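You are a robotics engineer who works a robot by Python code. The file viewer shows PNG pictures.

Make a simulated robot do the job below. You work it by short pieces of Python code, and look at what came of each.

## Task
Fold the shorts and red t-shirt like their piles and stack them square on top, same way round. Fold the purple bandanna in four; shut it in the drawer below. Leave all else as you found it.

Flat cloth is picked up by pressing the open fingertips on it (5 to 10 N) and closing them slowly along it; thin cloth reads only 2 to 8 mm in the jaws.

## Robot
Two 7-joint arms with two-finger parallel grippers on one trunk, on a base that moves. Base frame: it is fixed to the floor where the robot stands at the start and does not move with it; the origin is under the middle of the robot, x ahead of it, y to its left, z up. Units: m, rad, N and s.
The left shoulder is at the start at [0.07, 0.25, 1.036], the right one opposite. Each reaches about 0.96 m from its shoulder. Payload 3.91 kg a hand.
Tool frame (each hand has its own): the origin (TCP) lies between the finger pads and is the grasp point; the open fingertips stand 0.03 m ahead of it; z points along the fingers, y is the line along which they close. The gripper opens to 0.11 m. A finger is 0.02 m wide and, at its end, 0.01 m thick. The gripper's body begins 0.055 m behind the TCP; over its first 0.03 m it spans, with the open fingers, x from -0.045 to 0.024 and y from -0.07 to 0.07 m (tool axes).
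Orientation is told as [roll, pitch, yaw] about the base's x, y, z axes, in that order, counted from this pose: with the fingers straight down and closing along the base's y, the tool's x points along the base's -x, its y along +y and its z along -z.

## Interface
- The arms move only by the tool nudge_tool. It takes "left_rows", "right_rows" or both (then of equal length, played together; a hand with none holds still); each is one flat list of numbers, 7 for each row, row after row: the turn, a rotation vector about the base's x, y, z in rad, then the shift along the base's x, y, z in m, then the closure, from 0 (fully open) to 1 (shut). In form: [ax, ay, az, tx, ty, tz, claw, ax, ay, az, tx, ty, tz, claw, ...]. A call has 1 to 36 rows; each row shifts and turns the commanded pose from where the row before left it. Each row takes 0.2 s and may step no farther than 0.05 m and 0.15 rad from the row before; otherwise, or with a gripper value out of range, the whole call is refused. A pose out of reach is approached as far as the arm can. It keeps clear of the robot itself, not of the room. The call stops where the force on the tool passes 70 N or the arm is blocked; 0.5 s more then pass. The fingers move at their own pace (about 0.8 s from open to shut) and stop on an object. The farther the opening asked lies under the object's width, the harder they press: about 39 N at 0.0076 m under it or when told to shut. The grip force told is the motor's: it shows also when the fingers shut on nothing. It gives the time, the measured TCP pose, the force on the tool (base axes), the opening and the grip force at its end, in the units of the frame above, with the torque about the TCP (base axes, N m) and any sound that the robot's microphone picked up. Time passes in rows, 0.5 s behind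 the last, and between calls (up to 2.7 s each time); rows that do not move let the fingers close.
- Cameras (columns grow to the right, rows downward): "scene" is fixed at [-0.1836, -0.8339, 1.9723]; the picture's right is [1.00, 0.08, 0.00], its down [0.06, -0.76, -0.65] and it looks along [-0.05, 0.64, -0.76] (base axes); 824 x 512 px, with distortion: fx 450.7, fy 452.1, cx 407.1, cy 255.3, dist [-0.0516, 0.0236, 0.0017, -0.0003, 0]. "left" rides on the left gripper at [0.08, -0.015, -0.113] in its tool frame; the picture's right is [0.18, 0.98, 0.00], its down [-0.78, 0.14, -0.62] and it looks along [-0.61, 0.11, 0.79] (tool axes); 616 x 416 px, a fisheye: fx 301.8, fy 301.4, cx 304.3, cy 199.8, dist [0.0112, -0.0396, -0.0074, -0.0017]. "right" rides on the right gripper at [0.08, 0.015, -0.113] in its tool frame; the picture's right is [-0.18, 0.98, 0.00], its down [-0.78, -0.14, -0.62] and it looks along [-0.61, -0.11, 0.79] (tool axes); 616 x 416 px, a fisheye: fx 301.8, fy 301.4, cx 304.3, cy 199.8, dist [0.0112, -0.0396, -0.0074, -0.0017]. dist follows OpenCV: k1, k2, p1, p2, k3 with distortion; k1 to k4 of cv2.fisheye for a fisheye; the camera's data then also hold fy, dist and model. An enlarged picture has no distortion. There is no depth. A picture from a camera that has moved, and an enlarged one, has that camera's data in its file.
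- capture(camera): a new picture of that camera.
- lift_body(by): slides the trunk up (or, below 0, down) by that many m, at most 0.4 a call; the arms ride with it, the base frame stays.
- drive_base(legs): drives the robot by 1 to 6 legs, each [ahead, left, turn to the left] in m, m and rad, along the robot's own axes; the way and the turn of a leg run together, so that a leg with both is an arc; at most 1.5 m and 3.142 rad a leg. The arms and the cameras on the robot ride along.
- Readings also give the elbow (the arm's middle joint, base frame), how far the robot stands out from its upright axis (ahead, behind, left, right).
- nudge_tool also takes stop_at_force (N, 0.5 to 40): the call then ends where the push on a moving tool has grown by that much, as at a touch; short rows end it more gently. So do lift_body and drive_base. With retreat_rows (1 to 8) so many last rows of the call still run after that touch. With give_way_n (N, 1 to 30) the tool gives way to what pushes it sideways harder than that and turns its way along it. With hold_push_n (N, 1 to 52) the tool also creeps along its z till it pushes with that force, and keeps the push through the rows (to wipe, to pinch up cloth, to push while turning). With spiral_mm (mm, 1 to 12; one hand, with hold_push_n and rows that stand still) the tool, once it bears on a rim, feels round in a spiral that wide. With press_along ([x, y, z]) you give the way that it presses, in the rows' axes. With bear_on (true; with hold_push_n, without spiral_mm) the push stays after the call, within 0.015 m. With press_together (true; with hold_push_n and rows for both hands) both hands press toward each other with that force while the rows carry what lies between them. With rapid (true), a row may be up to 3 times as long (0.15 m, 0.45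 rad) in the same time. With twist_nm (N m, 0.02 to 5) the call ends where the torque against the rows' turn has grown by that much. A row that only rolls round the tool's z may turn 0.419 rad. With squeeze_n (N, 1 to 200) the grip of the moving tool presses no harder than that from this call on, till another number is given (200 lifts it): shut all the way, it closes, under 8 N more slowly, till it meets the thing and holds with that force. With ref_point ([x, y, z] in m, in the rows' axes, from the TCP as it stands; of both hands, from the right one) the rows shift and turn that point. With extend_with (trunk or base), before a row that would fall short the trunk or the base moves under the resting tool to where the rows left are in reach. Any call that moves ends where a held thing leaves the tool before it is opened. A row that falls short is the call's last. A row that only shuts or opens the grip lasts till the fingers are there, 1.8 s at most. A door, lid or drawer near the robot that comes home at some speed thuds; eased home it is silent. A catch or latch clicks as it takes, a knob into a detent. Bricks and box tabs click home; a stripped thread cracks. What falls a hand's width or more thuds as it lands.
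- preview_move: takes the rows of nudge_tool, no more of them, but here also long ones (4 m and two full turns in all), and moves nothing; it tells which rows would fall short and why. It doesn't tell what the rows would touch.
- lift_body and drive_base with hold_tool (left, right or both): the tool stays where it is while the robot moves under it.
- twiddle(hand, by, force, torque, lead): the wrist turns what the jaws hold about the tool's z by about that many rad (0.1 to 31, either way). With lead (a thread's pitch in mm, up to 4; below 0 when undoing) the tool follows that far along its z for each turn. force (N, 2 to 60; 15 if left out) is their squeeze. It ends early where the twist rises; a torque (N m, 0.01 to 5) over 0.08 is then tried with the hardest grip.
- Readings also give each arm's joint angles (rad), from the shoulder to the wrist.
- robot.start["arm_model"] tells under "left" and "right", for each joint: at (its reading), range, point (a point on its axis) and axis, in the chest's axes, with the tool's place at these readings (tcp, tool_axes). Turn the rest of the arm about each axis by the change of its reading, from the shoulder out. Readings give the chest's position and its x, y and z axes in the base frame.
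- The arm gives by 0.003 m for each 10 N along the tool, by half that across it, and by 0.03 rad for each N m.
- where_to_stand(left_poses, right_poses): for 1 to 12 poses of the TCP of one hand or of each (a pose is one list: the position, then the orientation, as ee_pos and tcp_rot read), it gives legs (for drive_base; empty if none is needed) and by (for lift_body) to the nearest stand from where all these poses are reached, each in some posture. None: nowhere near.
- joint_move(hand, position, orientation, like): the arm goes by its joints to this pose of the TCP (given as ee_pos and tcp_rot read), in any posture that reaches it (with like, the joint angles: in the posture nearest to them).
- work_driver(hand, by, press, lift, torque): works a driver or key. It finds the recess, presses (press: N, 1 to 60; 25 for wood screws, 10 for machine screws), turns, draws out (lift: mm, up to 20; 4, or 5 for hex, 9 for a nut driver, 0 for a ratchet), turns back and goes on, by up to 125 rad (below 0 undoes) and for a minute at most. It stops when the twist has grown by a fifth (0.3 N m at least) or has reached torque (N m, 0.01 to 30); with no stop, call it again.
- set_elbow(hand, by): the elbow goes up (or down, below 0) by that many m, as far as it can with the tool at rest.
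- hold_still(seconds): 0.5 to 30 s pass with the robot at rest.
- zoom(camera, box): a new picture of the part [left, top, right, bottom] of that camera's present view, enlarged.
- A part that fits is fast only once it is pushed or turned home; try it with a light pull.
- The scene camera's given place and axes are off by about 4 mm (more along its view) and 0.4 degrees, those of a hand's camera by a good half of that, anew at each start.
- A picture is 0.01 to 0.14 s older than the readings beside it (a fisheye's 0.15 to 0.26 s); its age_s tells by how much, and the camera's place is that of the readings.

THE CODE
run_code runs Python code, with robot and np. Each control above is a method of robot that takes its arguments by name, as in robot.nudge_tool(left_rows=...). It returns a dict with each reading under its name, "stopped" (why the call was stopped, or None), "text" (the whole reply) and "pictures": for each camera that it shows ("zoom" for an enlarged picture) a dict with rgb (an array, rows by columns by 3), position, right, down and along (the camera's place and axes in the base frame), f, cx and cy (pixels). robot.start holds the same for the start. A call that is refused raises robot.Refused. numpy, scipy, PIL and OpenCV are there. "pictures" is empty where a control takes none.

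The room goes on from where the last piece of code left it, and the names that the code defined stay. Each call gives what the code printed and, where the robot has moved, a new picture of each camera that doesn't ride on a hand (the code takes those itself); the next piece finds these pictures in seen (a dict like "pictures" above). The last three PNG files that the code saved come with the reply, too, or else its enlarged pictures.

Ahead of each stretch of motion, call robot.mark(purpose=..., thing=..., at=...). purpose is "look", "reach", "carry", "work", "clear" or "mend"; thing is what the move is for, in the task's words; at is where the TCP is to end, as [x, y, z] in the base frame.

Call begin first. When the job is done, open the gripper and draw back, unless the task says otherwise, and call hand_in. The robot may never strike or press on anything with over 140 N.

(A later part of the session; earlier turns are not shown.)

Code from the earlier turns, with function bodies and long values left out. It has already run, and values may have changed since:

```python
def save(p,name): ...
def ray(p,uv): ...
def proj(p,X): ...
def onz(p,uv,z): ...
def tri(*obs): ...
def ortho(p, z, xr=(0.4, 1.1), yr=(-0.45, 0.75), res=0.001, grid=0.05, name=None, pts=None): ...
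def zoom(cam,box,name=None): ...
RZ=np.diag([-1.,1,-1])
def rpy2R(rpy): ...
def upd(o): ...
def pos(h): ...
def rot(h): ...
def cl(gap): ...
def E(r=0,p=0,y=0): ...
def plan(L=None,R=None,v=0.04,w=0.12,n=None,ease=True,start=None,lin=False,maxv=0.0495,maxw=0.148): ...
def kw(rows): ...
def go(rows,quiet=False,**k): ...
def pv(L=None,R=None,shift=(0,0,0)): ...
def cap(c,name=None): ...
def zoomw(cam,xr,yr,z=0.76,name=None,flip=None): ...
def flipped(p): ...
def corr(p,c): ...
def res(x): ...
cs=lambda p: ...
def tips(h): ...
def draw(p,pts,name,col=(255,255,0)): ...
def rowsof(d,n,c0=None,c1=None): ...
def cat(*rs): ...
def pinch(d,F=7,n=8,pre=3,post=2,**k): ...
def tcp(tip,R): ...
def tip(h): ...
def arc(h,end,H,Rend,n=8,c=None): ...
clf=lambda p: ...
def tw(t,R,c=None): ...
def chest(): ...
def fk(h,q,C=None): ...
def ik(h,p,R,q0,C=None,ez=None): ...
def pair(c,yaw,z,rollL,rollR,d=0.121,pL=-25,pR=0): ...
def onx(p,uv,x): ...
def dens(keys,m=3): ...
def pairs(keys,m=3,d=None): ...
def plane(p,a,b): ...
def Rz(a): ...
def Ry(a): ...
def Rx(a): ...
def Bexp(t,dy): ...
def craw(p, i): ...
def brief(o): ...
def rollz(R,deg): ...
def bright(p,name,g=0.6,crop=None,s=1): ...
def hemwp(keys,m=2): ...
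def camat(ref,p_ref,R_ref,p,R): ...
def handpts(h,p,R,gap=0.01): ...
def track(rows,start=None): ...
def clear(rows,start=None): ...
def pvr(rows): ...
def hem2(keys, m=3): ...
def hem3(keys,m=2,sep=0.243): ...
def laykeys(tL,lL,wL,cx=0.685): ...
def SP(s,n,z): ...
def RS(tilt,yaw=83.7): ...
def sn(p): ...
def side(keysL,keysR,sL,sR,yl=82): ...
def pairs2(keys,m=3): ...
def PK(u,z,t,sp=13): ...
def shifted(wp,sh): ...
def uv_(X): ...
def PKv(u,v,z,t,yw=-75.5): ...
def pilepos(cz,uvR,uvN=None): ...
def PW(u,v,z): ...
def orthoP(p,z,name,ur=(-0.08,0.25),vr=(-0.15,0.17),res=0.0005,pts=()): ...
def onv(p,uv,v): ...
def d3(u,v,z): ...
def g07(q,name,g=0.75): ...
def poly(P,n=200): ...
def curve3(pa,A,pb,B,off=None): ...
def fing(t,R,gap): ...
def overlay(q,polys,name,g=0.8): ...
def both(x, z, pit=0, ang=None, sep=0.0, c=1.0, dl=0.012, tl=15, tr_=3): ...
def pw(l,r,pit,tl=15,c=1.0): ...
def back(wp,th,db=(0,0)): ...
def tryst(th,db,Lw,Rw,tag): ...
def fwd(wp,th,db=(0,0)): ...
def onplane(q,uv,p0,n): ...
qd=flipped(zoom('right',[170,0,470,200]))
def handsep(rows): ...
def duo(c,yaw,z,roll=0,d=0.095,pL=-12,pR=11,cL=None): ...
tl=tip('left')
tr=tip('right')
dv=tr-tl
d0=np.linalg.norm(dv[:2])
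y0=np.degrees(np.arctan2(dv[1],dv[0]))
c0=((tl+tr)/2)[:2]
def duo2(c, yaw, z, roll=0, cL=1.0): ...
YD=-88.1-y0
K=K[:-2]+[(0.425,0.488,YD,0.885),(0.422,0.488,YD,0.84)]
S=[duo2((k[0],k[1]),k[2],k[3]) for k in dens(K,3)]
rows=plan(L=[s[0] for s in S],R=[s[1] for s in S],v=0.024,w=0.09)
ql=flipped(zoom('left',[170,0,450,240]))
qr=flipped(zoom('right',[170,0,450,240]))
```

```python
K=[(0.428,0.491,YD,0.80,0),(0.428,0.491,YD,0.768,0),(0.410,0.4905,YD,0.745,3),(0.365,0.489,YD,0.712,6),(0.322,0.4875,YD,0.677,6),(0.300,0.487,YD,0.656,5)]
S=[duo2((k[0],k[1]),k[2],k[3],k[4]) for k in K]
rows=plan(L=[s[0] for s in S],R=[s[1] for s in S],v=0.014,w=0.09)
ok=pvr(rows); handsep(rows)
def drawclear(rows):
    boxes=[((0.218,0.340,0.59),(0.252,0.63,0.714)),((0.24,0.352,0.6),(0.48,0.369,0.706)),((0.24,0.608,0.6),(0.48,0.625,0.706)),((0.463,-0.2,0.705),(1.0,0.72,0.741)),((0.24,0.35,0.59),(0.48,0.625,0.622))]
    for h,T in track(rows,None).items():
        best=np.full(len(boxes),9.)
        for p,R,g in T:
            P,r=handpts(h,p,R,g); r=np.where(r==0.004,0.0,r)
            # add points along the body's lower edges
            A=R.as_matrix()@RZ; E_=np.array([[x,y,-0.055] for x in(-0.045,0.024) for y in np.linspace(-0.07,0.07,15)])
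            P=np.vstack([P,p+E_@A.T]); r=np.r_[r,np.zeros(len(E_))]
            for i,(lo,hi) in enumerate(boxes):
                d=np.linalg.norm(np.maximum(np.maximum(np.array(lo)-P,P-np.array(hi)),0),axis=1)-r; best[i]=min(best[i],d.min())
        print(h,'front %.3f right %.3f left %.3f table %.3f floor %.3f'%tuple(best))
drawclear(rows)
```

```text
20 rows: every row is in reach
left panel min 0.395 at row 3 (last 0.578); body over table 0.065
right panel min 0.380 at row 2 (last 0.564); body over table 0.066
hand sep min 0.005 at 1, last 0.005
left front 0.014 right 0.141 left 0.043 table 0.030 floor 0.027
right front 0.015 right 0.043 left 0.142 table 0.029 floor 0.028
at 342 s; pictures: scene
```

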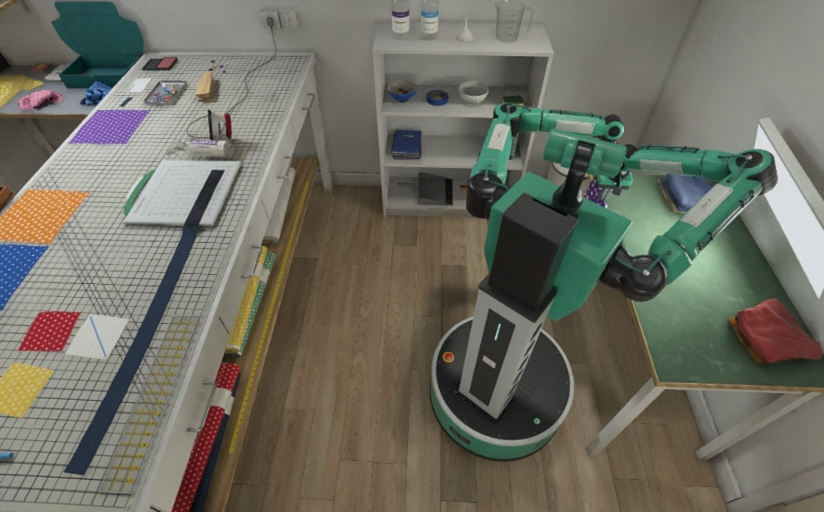

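```python
rows=plan(L=[s[0] for s in S[:4]],R=[s[1] for s in S[:4]],v=0.014,w=0.09)
o=go(rows)
ql=flipped(zoom('left',[220,0,520,260])); g07(ql,'a.png',0.8)
qr=flipped(zoom('right',[100,0,400,260])); g07(qr,'b.png',0.8)
```

```text
t 345.6 stop=None
 L p=[0.3603, 0.5387, 0.7411] rpy=[6.2, -11.9, -91.4] F=[0.8, -0.2, -0.4] gap=0.0018 gf=36.5 elb=[-0.03, 0.61, 0.98] q=[1.43, 0.62, -1.64, 1.7, 1.63, -1.3, -1.48]
 R p=[0.3631, 0.4393, 0.742] rpy=[-6.1, -10.9, 91.2] F=[-0.1, -0.3, -0.6] gap=0.0022 gf=38.8 elb=[0.57, 0.23, 1.18] q=[1.96, -0.0, -2.26, 1.87, 1.54, -0.84, 1.2]
 left joints allow a turn about the tool's z of: [1.396, -4.538] | right joints allow a turn about the tool's z of: [1.745, -4.189] | stops so far: 2, the hardest at 82 N
at 346 s; pictures: scene, a.png, b.png
```

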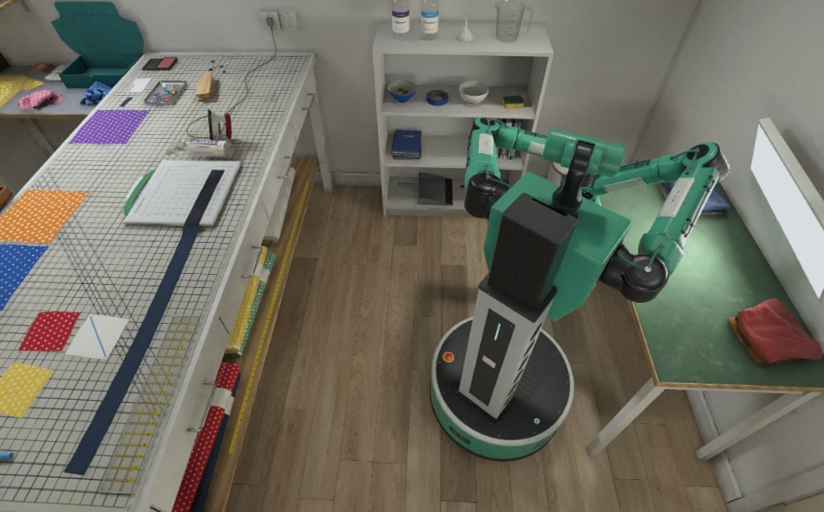

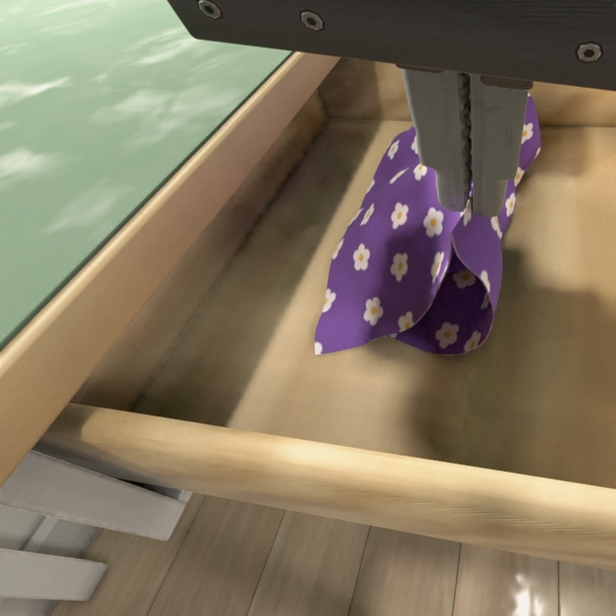

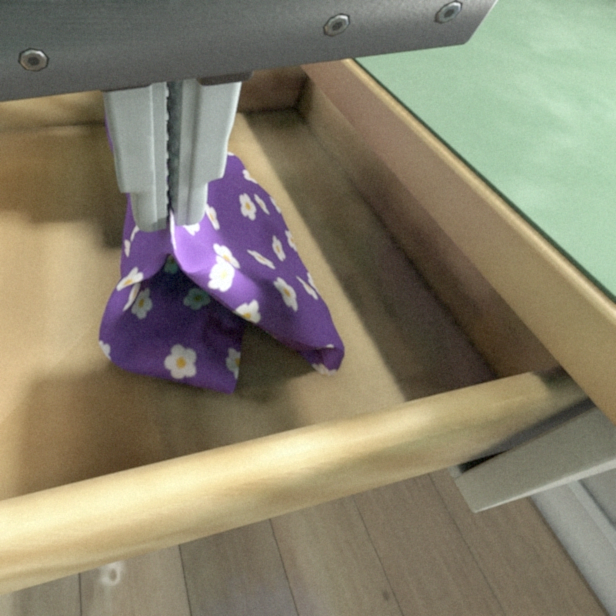

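```python
for zf in(0.615,0.625):
    print(zf,'bottom end R',onz(qr,[(236,392),(243,330),(130,372)],zf).round(3).tolist(),'top end R',onz(qr,[(335,373)],zf).round(3).tolist(),'top end L',onz(ql,[(315,354)],zf).round(3).tolist(),'bottom L',onz(ql,[(395,338),(460,354)],zf).round(3).tolist())
    print('   floor edges: right wall',onz(ql,[(330,118),(600,128)],zf).round(3).tolist(),'left wall',onz(qr,[(300,108),(20,127)],zf).round(3).tolist())
print('rims',onz(ql,[(75,404),(600,482)],0.703).round(3).tolist(),onz(qr,[(555,368),(10,498)],0.703).round(3).tolist())
print(tri((ql,(315,354)),(qr,(234,154))))
```

```text
0.615 bottom end R [[0.4, 0.406, 0.615], [0.413, 0.434, 0.615], [0.351, 0.422, 0.615]] top end R [[0.452, 0.406, 0.615]] top end L [[0.452, 0.567, 0.615]] bottom L [[0.412, 0.553, 0.615], [0.375, 0.555, 0.615]]
   floor edges: right wall [[0.541, 0.365, 0.615], [0.294, 0.359, 0.615]] left wall [[0.531, 0.625, 0.615], [0.284, 0.62, 0.615]]
0.625 bottom end R [[0.397, 0.403, 0.625], [0.409, 0.43, 0.625], [0.35, 0.419, 0.625]] top end R [[0.447, 0.403, 0.625]] top end L [[0.446, 0.57, 0.625]] bottom L [[0.408, 0.557, 0.625], [0.373, 0.559, 0.625]]
   floor edges: right wall [[0.532, 0.378, 0.625], [0.296, 0.372, 0.625]] left wall [[0.522, 0.612, 0.625], [0.286, 0.607, 0.625]]
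rims [[0.471, 0.621, 0.703], [0.319, 0.614, 0.703]] [[0.478, 0.37, 0.703], [0.314, 0.366, 0.703]]
(array([0.4494, 0.5677, 0.6178]), [0.0006, 0.0006])
at 346 s; pictures: none, as the robot has not moved
```

```python
K=[(0.325,0.4875,YD,0.684,4),(0.297,0.4868,YD,0.664,1),(0.283,0.4863,YD,0.653,0)]
S=[duo2((k[0],k[1]),k[2],k[3],k[4]) for k in K]
rows=plan(L=[s[0] for s in S],R=[s[1] for s in S],v=0.011,w=0.09)
ok=pvr(rows); drawclear(rows)
if ok:
    o=go(rows)
    ql=flipped(zoom('left',[240,0,540,260])); g07(ql,'a.png',0.75)
    qr=flipped(zoom('right',[80,0,380,260])); g07(qr,'b.png',0.75)
```

```text
11 rows: every row is in reach
left panel min 0.506 at row 1 (last 0.577); body over table 1.000
right panel min 0.492 at row 1 (last 0.563); body over table 1.000
left front 0.013 right 0.140 left 0.045 table 0.067 floor 0.025
right front 0.015 right 0.043 left 0.142 table 0.066 floor 0.026
t 348.1 stop=None
 L p=[0.2821, 0.5363, 0.6825] rpy=[0.0, -12.3, -90.0] F=[0.6, -0.2, -0.4] gap=0.0018 gf=36.1 elb=[-0.08, 0.6, 0.96] q=[1.36, 0.74, -1.71, 1.79, 1.56, -1.3, -1.49]
 R p=[0.2842, 0.437, 0.684] rpy=[-0.1, -11.2, 89.8] F=[-0.3, -0.4, -0.7] gap=0.0022 gf=39.4 elb=[0.54, 0.27, 1.1] q=[1.78, -0.1, -2.21, 1.8, 1.4, -0.83, 1.36]
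 left joints allow a turn about the tool's z of: [1.396, -4.363] | right joints allow a turn about the tool's z of: [1.745, -4.363] | stops so far: 2, the hardest at 82 N
at 348 s; pictures: scene, a.png, b.png
```

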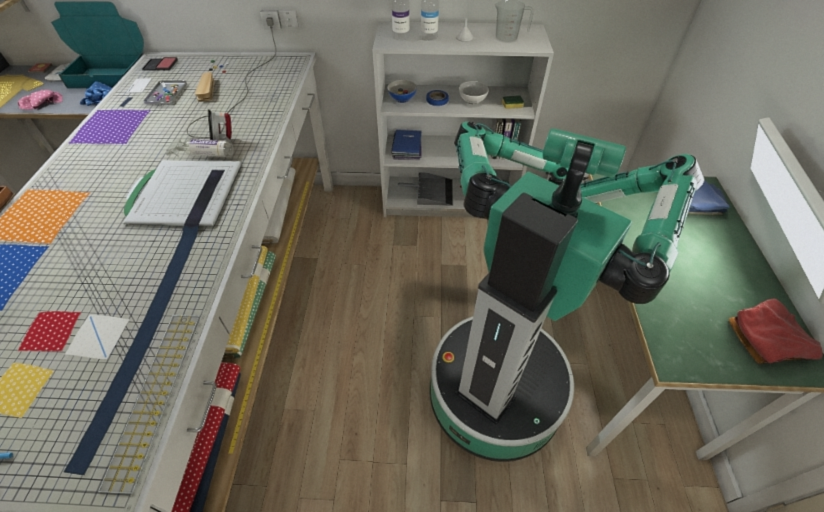

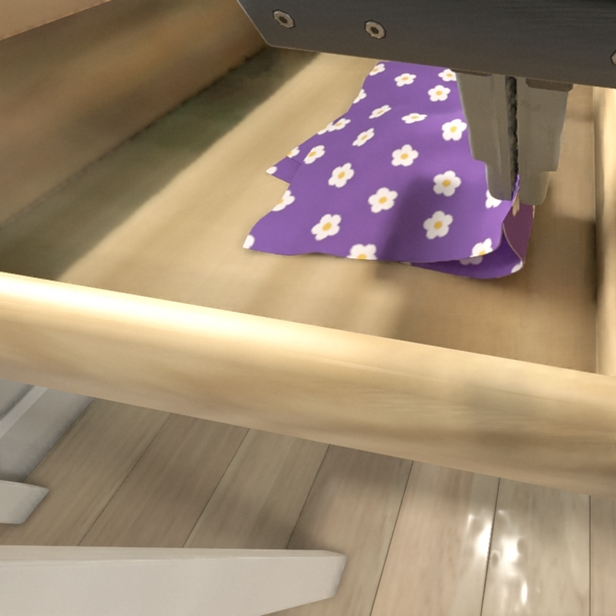

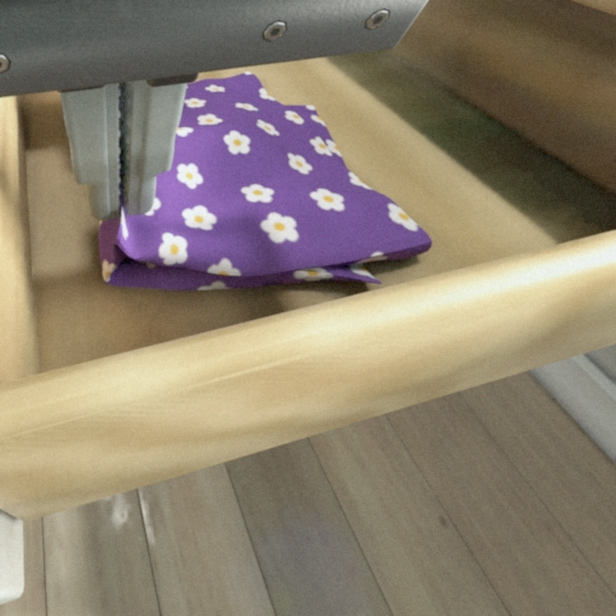

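```python
qlw=flipped(zoom('left',[150,0,400,260])); g07(qlw,'a.png',0.75)
qrw=flipped(zoom('right',[220,0,470,260])); g07(qrw,'b.png',0.75)
print('wall foot L',onz(ql,[(597,370),(596,200)],0.618).round(3).tolist(),'R',onz(qr,[(38,370),(25,155)],0.618).round(3).tolist())
print('C1',tri((ql,(242,249)),(qr,(252,73))),'D',tri((ql,(266,172)),(qr,(313,106))))
print('R ends',onz(qr,[(430,246)],0.628).round(3),onz(qr,[(382,284)],0.62).round(3),'bulge',onz(qr,[(105,280)],0.63).round(3),onz(ql,[(522,268)],0.63).round(3))
```

```text
wall foot L [[0.242, 0.585, 0.618], [0.244, 0.501, 0.618]] R [[0.243, 0.394, 0.618], [0.239, 0.514, 0.618]]
C1 (array([0.4087, 0.5669, 0.6196]), [0.0002, 0.0002]) D (array([0.4318, 0.5209, 0.619 ]), [0.0011, 0.0011])
R ends [[0.415 0.407 0.628]] [[0.389 0.399 0.62 ]] bulge [[0.273 0.419 0.63 ]] [[0.277 0.556 0.63 ]]
at 348 s; pictures: a.png, b.png
```

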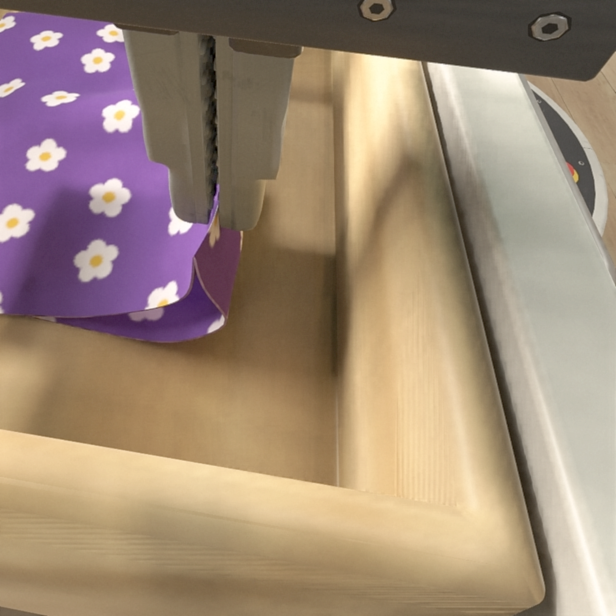

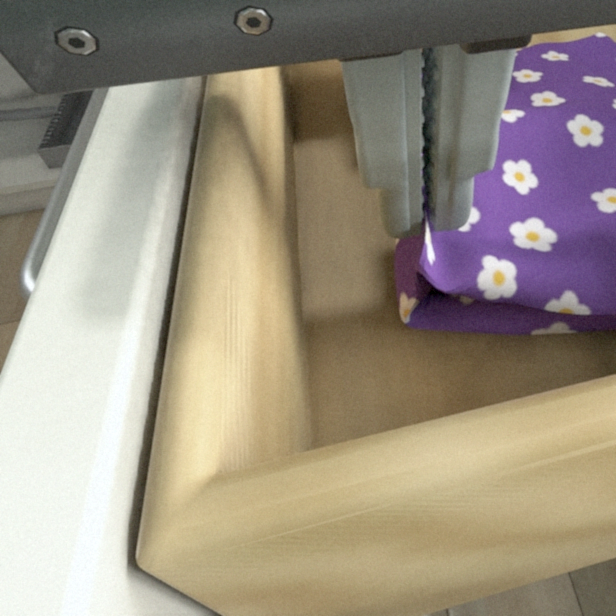

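```python
q1=flipped(zoom('left',[285,110,355,180])); g07(q1,'a.png',0.6)
q2=flipped(zoom('left',[365,140,440,215])); g07(q2,'b.png',0.6)
q3=flipped(zoom('right',[170,100,340,200])); g07(q3,'c.png',0.6)
```

```text
at 348 s; pictures: a.png, b.png, c.png
```

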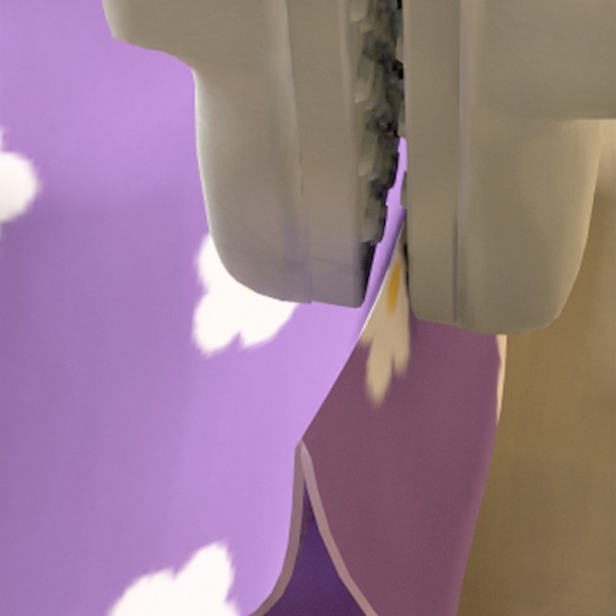

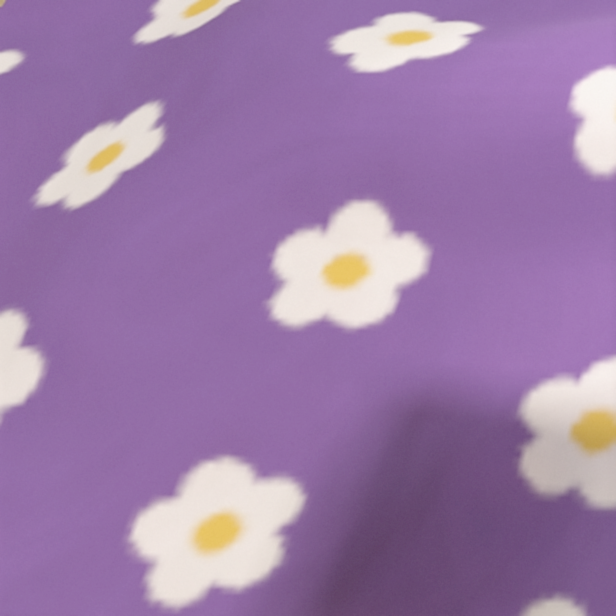

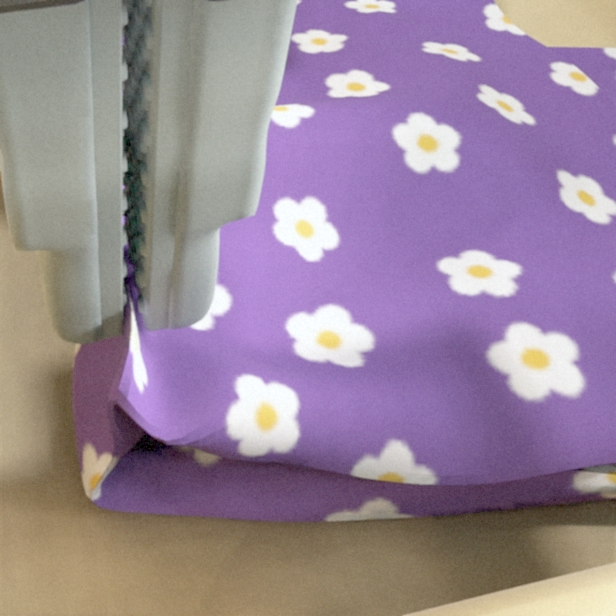

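```python
pl=robot.capture(camera='left')['pictures']['left']
def zat(cam,X,half,name,g=0.6):
    p=robot.capture(camera=cam)['pictures'][cam]; u=proj(p,np.array([X]))[0]
    q=zoom(cam,[max(0,u[0]-half),max(0,u[1]-half),min(p['rgb'].shape[1],u[0]+half),min(p['rgb'].shape[0],u[1]+half)])
    if cam!='scene': q=flipped(q)
    g07(q,name,g); return q
q1=zat('left',[0.305,0.555,0.63],40,'a.png',0.5)
q2=zat('left',[0.42,0.52,0.62],35,'b.png')
q3=zat('right',[0.40,0.41,0.622],35,'c.png')
```

```text
at 348 s; pictures: a.png, b.png, c.png
```

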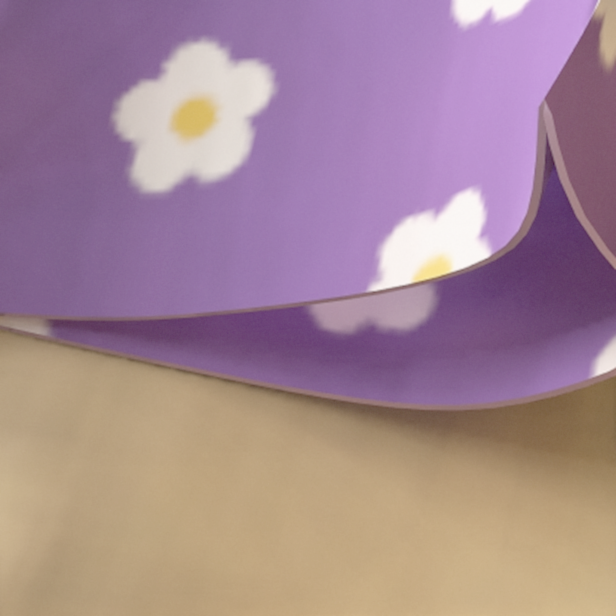

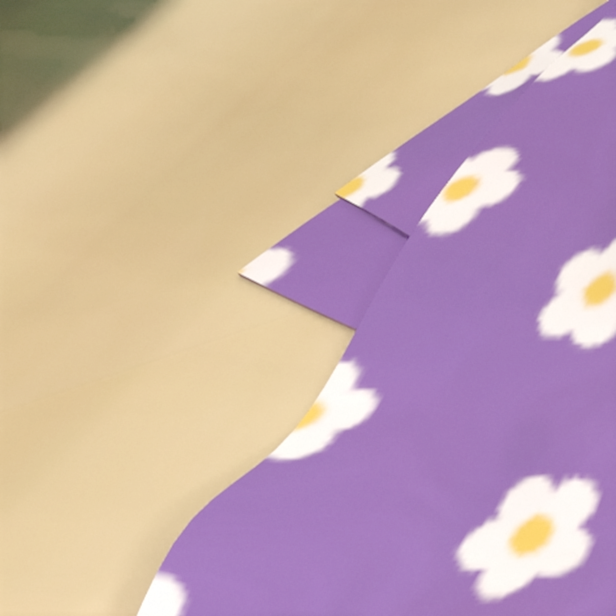

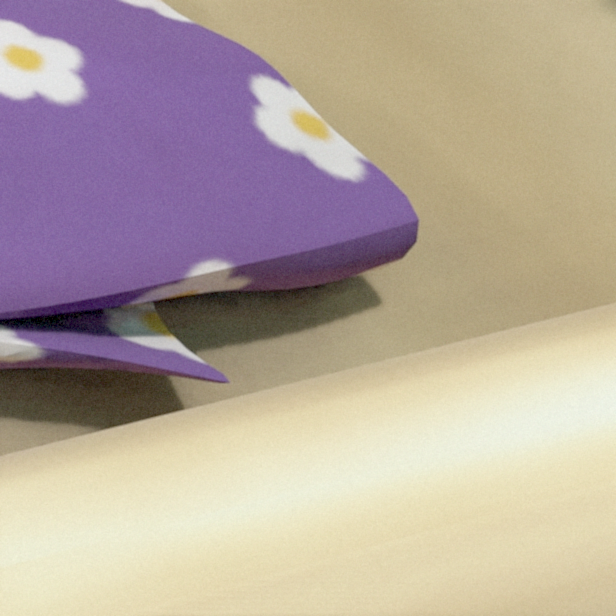

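```python
def tilt(rt,phi,rl=None,cL=1.0,deep=0.0):
    # rt: right tip; the line to the left tip sinks by phi; rl: right hand's inward turn
    a=np.radians(phi); lt=np.array(rt)+d0*np.array([0,np.cos(a),-np.sin(a)])
    RL=Rz(-90)*Ry(-12-phi); RR=Rz(-90)*Ry(11-(phi if rl is None else rl))*Rz(180)
    return tw(lt+deep*RL.apply([0,0,-1.]),RL,cL),tw(np.array(rt),RR,1.0)
for rl in(40,30,20):
    S=[tilt((0.305,0.443,0.69),0),tilt((0.345,0.445,0.76),0),tilt((0.36,0.448,0.81),10,rl*0.2),tilt((0.36,0.455,0.855),32,rl*0.6),tilt((0.36,0.46,0.875),55,rl)]
    rows=plan(L=[s[0] for s in S],R=[s[1] for s in S],v=0.02,w=0.09)
    ok=pvr(rows)
    if ok: handsep(rows); drawclear(rows); break
```

```text
20 rows: every row is in reach
left panel min 0.467 at row 10 (last 0.508); body over table 1.000
right panel min 0.449 at row 12 (last 0.454); body over table 1.000
hand sep min 0.005 at 4, last 0.041
left front 0.017 right 0.143 left 0.048 table 0.080 floor 0.032
right front 0.019 right 0.047 left 0.145 table 0.088 floor 0.033
at 348 s; pictures: scene
```

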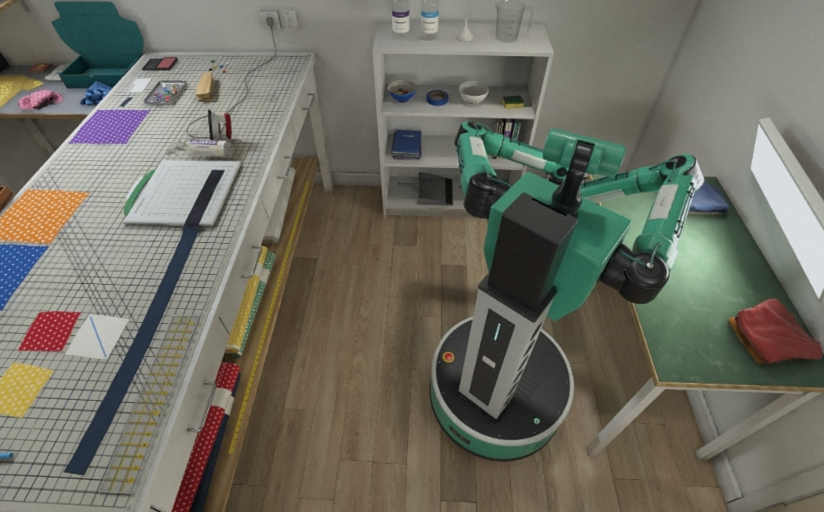

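```python
robot.mark(purpose='mend',thing='purple bandanna',at=list(S[-1][0][0]))
o=go(rows)
ql=flipped(zoom('left',[170,0,450,240])); g07(ql,'a.png',0.7)
qr=flipped(zoom('right',[170,0,450,240])); g07(qr,'b.png',0.7)
z=zoom('scene',[545,150,655,240],'z.png')
```

```text
t 352.6 stop=None
 L p=[0.3601, 0.5377, 0.8153] rpy=[-0.4, -66.9, -89.9] F=[0.8, -0.3, -0.8] gap=0.0018 gf=36.6 elb=[0.01, 0.59, 0.93] q=[1.26, 0.51, -1.4, 1.21, 2.45, -1.78, -1.75]
 R p=[0.3601, 0.4753, 0.9007] rpy=[-0.1, 29.2, 90.0] F=[0.2, -0.2, -0.2] gap=0.0022 gf=38.8 elb=[0.54, 0.26, 1.16] q=[1.92, -0.08, -1.96, 1.27, 2.31, -1.73, 0.57]
 left joints allow a turn about the tool's z of: [1.396, -5.061] | right joints allow a turn about the tool's z of: [2.793, -3.665] | stops so far: 2, the hardest at 82 N
at 353 s; pictures: scene, a.png, b.png, z.png
```

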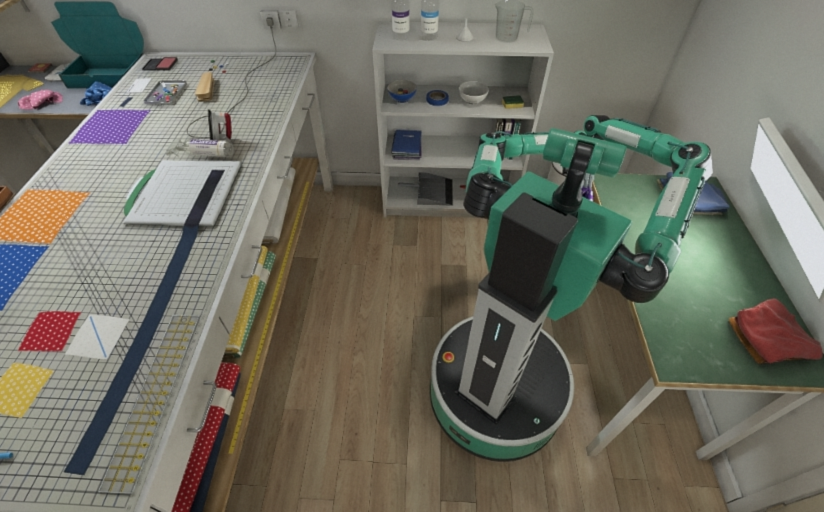

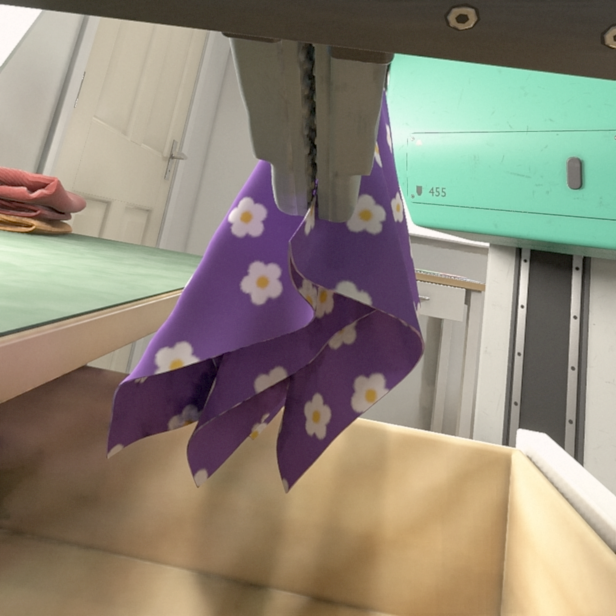

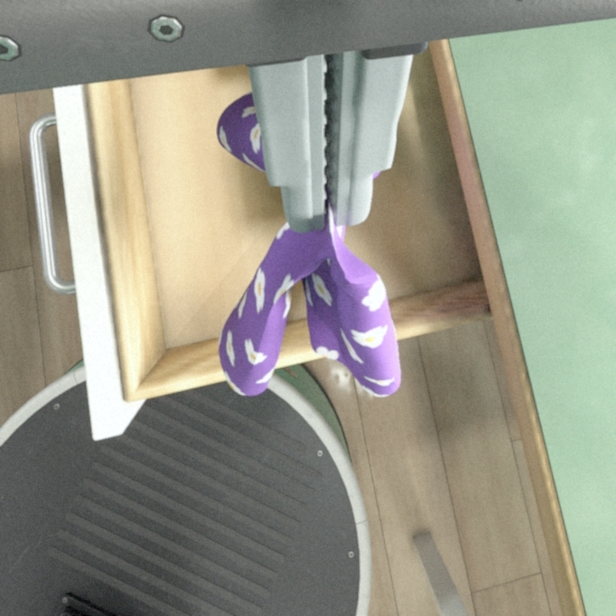

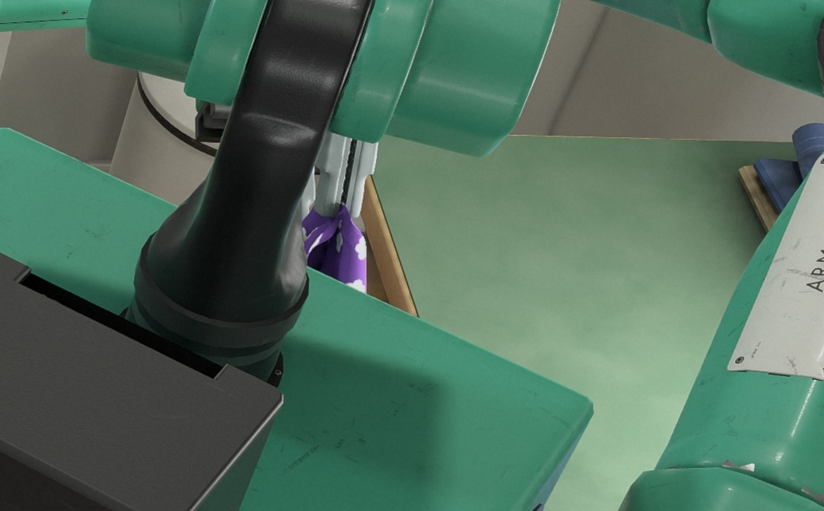

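```python
q1=flipped(zoom('left',[230,60,380,160])); g07(q1,'a.png',0.55)
def onsph(q,uv,C,r):
    d=ray(q,[uv])[0]; w=q['position']-C; b=w@d; disc=b*b-(w@w-r*r)
    return [(q['position']+d*(-b+s*np.sqrt(max(disc,0)))).round(3) for s in(-1,1)],round(disc,5)
O=tip('right')-0.008*rot('right').apply([0,0,-1.]); print('O',O,'cam',ql['position'],'ltip',tip('left'))
print('M1',onsph(ql,(290,240),O,0.119)); print('M2',onsph(ql,(378,310),O,0.112))
for nm,uv in(('C1',(107,458)),('A',(287,492)),('B',(197,488))): print(nm,onsph(ql,uv,O,0.185))
```

```text
O [0.36012419 0.46456011 0.88149963] cam [0.3465 0.6729 0.786 ] ltip [0.35993958 0.51010129 0.80354052]
M1 ([array([0.365, 0.537, 0.787]), array([0.384, 0.394, 0.789])], np.float64(0.00524))
M2 ([array([0.336, 0.476, 0.769]), array([0.336, 0.476, 0.769])], np.float64(-0.00088))
C1 ([array([0.376, 0.598, 0.755]), array([0.419, 0.486, 0.708])], np.float64(0.0042))
A ([array([0.351, 0.601, 0.756]), array([0.36 , 0.455, 0.697])], np.float64(0.00624))
B ([array([0.363, 0.598, 0.754]), array([0.39 , 0.472, 0.699])], np.float64(0.00489))
at 353 s; pictures: a.png
```

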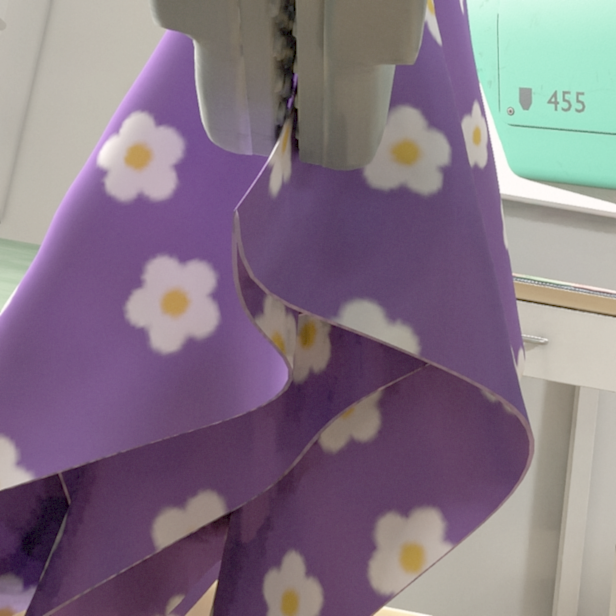

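```python
q2=flipped(zoom('left',[275,65,335,125])); g07(q2,'a.png',0.45)
q3=flipped(zoom('left',[310,20,410,110])); g07(q3,'b.png',0.45)
```

```text
at 353 s; pictures: a.png, b.png
```

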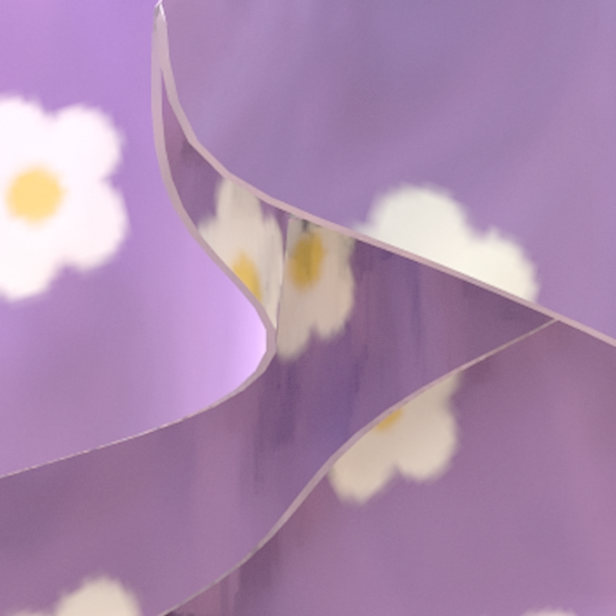

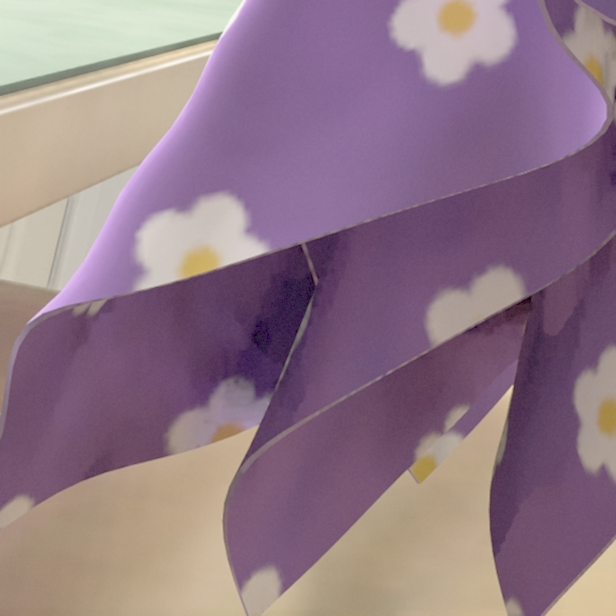

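```python
S=[tilt((0.36,0.46,0.90),63,44),tilt((0.36,0.46,0.925),71,48)]
rows=plan(L=[s[0] for s in S],R=[s[1] for s in S],v=0.014,w=0.06)
ok=pvr(rows); handsep(rows); drawclear(rows)
if ok:
    o=go(rows)
    ql=flipped(zoom('left',[190,0,430,220])); g07(ql,'a.png',0.55)
    qr=flipped(zoom('right',[170,0,450,240])); g07(qr,'b.png',0.7)
```

```text
7 rows: every row is in reach
left panel min 0.508 at row 1 (last 0.513); body over table 1.000
right panel min 0.454 at row 4 (last 0.454); body over table 1.000
hand sep min 0.041 at 1, last 0.057
left front 0.085 right 0.166 left 0.046 table 0.080 floor 0.127
right front 0.186 right 0.189 left 0.217 table 0.161 floor 0.250
t 354.9 stop=None
 L p=[0.3605, 0.5182, 0.8462] rpy=[3.3, -82.9, -93.1] F=[0.7, -0.1, 0.4] gap=0.0018 gf=35.7 elb=[0.01, 0.59, 0.91] q=[1.21, 0.5, -1.35, 1.21, 2.68, -1.82, -1.7]
 R p=[0.3597, 0.478, 0.9487] rpy=[0.0, 37.3, 89.9] F=[0.4, -0.2, -1.2] gap=0.0022 gf=38.8 elb=[0.52, 0.26, 1.16] q=[1.92, -0.12, -1.93, 1.13, 2.4, -1.94, 0.55]
 left joints allow a turn about the tool's z of: [1.571, -4.712] | right joints allow a turn about the tool's z of: [2.793, -3.491] | stops so far: 2, the hardest at 82 N
at 355 s; pictures: scene, a.png, b.png
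```

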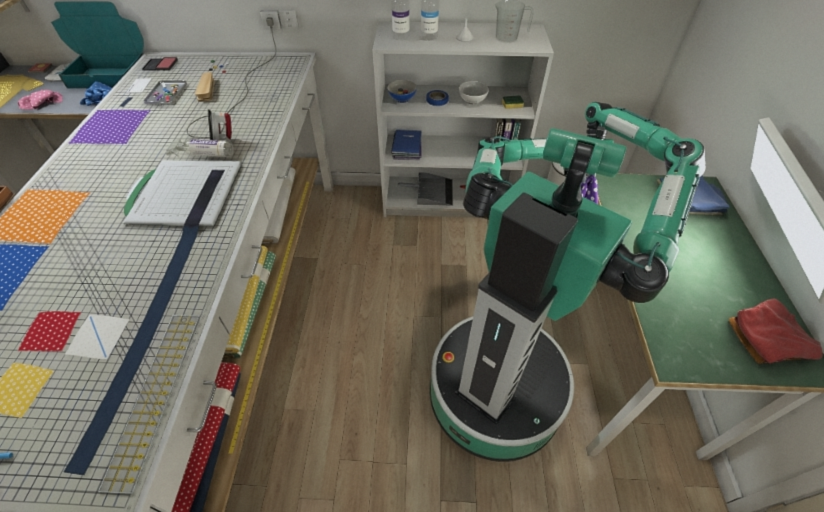

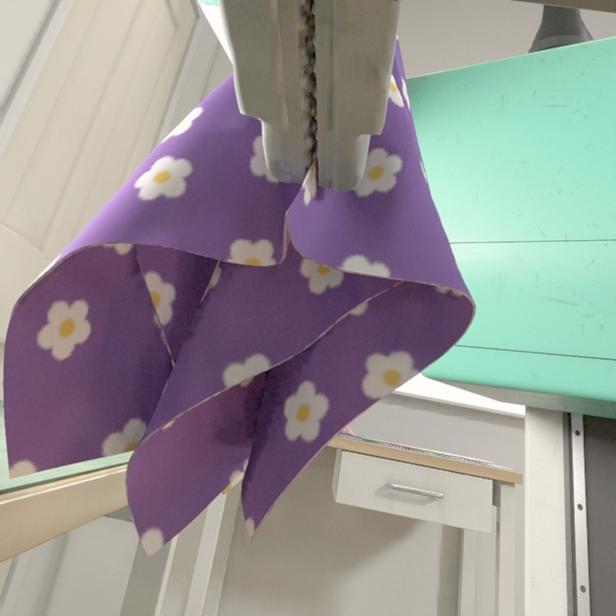

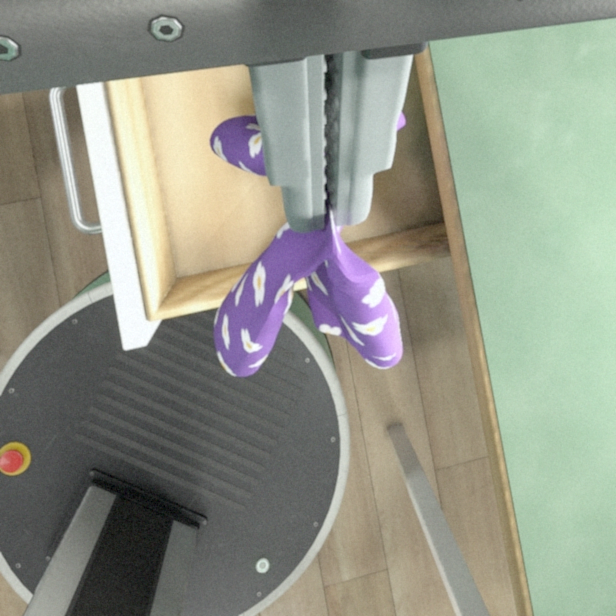

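```python
S=[tilt((0.37,0.48,0.905),58,42),tilt((0.40,0.51,0.868),45,34),tilt((0.42,0.522,0.835),38,28)]
rows=plan(L=[s[0] for s in S],R=[s[1] for s in S],v=0.016,w=0.07)
ok=pvr(rows); handsep(rows); drawclear(rows)
if ok:
    robot.mark(purpose='mend',thing='purple bandanna',at=[0.283,0.46,0.683])
    o=go(rows)
    ql=flipped(zoom('left',[190,0,430,220])); g07(ql,'a.png',0.55)
    qr=flipped(zoom('right',[170,0,450,240])); g07(qr,'b.png',0.7)
    z=zoom('scene',[570,160,650,220],'z.png')
```

```text
11 rows: every row is in reach
left panel min 0.452 at row 11 (last 0.452); body over table 0.074
right panel min 0.398 at row 11 (last 0.398); body over table 0.164
hand sep min 0.031 at 11, last 0.031
left front 0.089 right 0.176 left 0.051 table 0.046 floor 0.131
right front 0.194 right 0.193 left 0.147 table 0.095 floor 0.207
t 357.7 stop=None
 L p=[0.4202, 0.6137, 0.801] rpy=[-0.5, -50.1, -89.6] F=[0.5, -0.3, -0.6] gap=0.0018 gf=36.6 elb=[0.1, 0.58, 0.96] q=[1.39, 0.3, -1.48, 0.81, 2.21, -1.84, -1.94]
 R p=[0.421, 0.5307, 0.8646] rpy=[-0.1, 16.8, 90.2] F=[0.1, -0.3, -0.3] gap=0.0022 gf=39.2 elb=[0.56, 0.25, 1.14] q=[1.86, -0.03, -2.0, 1.17, 2.14, -1.57, 0.44]
 left joints allow a turn about the tool's z of: [1.047, -5.061] | right joints allow a turn about the tool's z of: [2.793, -3.491] | stops so far: 2, the hardest at 82 N
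at 358 s; pictures: scene, a.png, b.png, z.png
```

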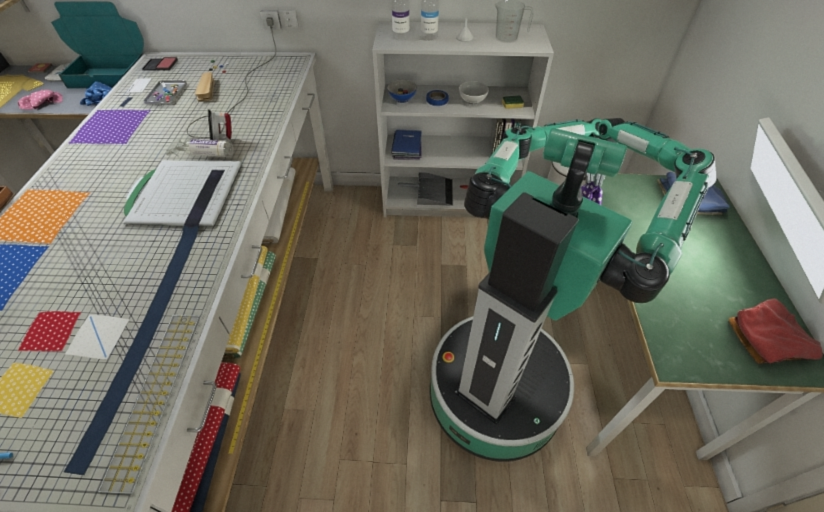

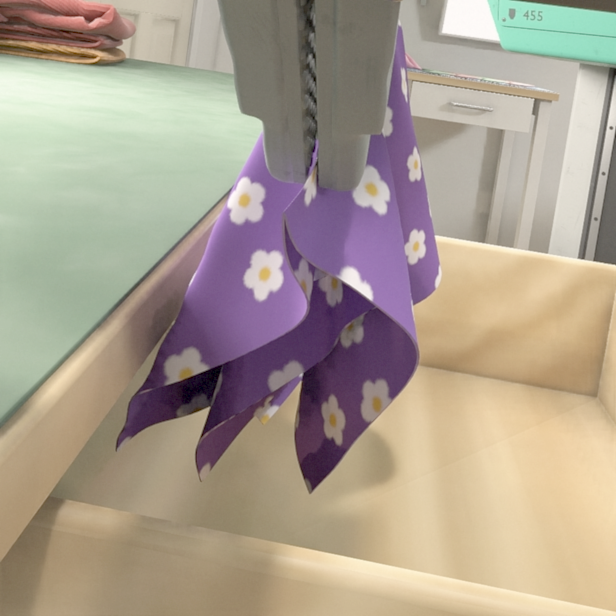

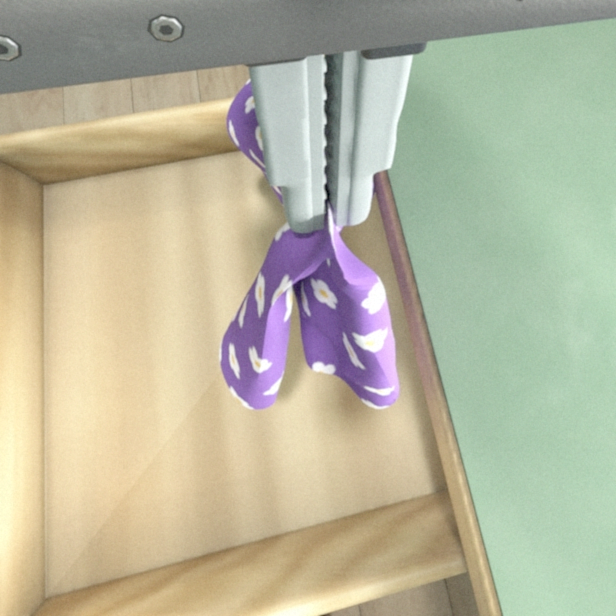

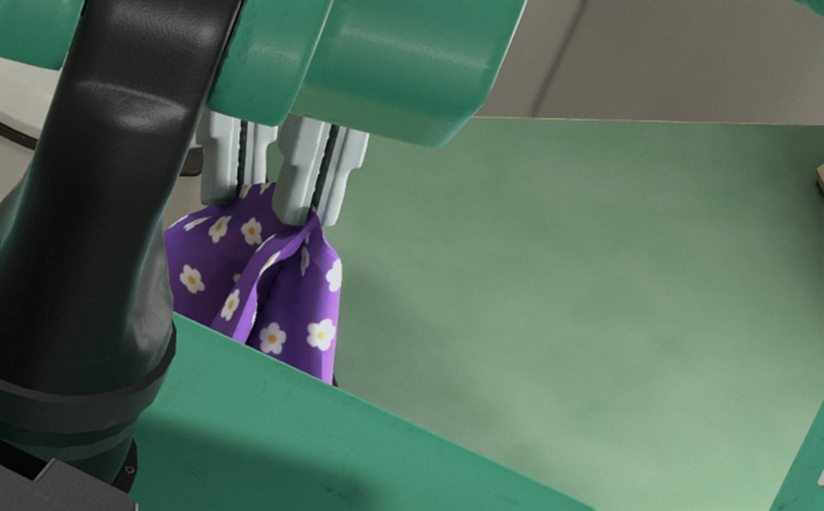

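```python
def diag(rt,phi,ahead,ll,rl):
    a=np.radians(phi); h=d0*np.cos(a); ps=np.arcsin(ahead/h)
    lt=np.array(rt)+np.array([-ahead,h*np.cos(ps),-d0*np.sin(a)]); Q=Rz(np.degrees(ps)*0.7-90)
    return tw(lt,Q*Ry(-12-ll),1.0),tw(np.array(rt),Q*Ry(11-rl)*Rz(180),1.0)
SD=[diag((0.422,0.522,0.805),38,0.0,36,26),diag((0.402,0.505,0.777),37,0.012,30,20),diag((0.368,0.473,0.735),32,0.028,18,10),diag((0.327,0.442,0.693),19,0.027,7,3),diag((0.283,0.422,0.654),0,0.002,0,0)]
rows=plan(L=[s[0] for s in SD],R=[s[1] for s in SD],v=0.012,w=0.06)
ok=pvr(rows); handsep(rows); drawclear(rows)
O=tip('right')-0.008*rot('right').apply([0,0,-1.])
for nm,uv in(('C1',(118,450)),('A',(310,492)),('B',(201,480)),('D',(263,422))): print(nm,onsph(ql,uv,O,0.185 if nm in('C1','A') else 0.18))
```

```text
25 rows: every row is in reach
left panel min 0.452 at row 1 (last 0.577); body over table 0.024
right panel min 0.398 at row 1 (last 0.563); body over table 0.077
hand sep min 0.005 at 25, last 0.005
left front 0.012 right 0.120 left 0.026 table 0.027 floor 0.026
right front 0.014 right 0.030 left 0.115 table 0.058 floor 0.026
C1 ([array([0.428, 0.693, 0.767]), array([0.475, 0.568, 0.672])], np.float64(0.0067))
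A ([array([0.408, 0.692, 0.767]), array([0.412, 0.552, 0.661])], np.float64(0.0077))
B ([array([0.421, 0.683, 0.758]), array([0.446, 0.572, 0.672])], np.float64(0.0051))
D ([array([0.414, 0.689, 0.771]), array([0.435, 0.526, 0.664])], np.float64(0.00959))
at 358 s; pictures: scene
```

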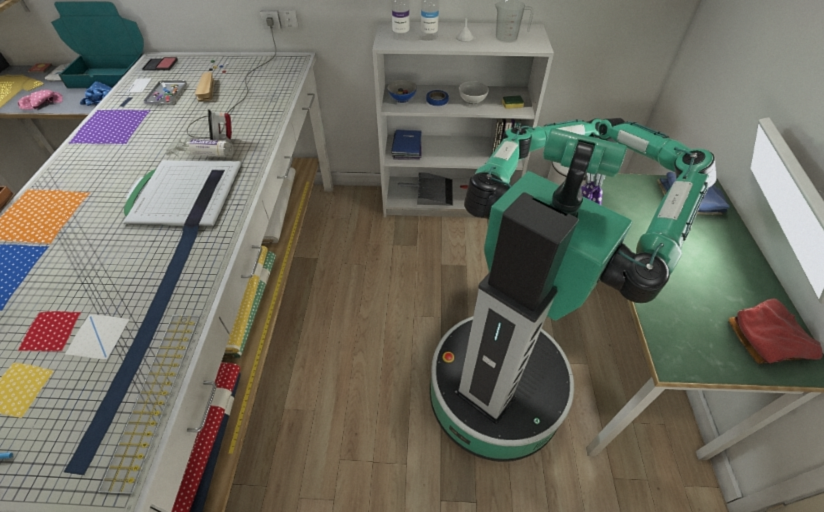

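```python
rows=plan(L=[s[0] for s in SD[:3]],R=[s[1] for s in SD[:3]],v=0.012,w=0.06)
o=go(rows)
ql=flipped(zoom('left',[220,0,520,260])); g07(ql,'a.png',0.65)
qr=flipped(zoom('right',[100,0,400,260])); g07(qr,'b.png',0.7)
```

```text
t 361.6 stop=None
 L p=[0.3362, 0.5557, 0.7144] rpy=[0.0, -30.2, -74.6] F=[1.3, -1.5, 1.1] gap=0.0018 gf=36.5 elb=[-0.05, 0.6, 0.96] q=[1.34, 0.67, -1.61, 1.54, 1.92, -1.3, -1.49]
 R p=[0.3669, 0.4718, 0.7647] rpy=[0.3, -1.0, 105.3] F=[-0.7, 1.2, -2.0] gap=0.0022 gf=39.2 elb=[0.6, 0.23, 1.13] q=[1.83, 0.07, -2.08, 1.66, 1.81, -1.06, 0.57]
 left joints allow a turn about the tool's z of: [1.571, -4.887] | right joints allow a turn about the tool's z of: [2.793, -3.491] | stops so far: 2, the hardest at 82 N
at 362 s; pictures: scene, a.png, b.png
```

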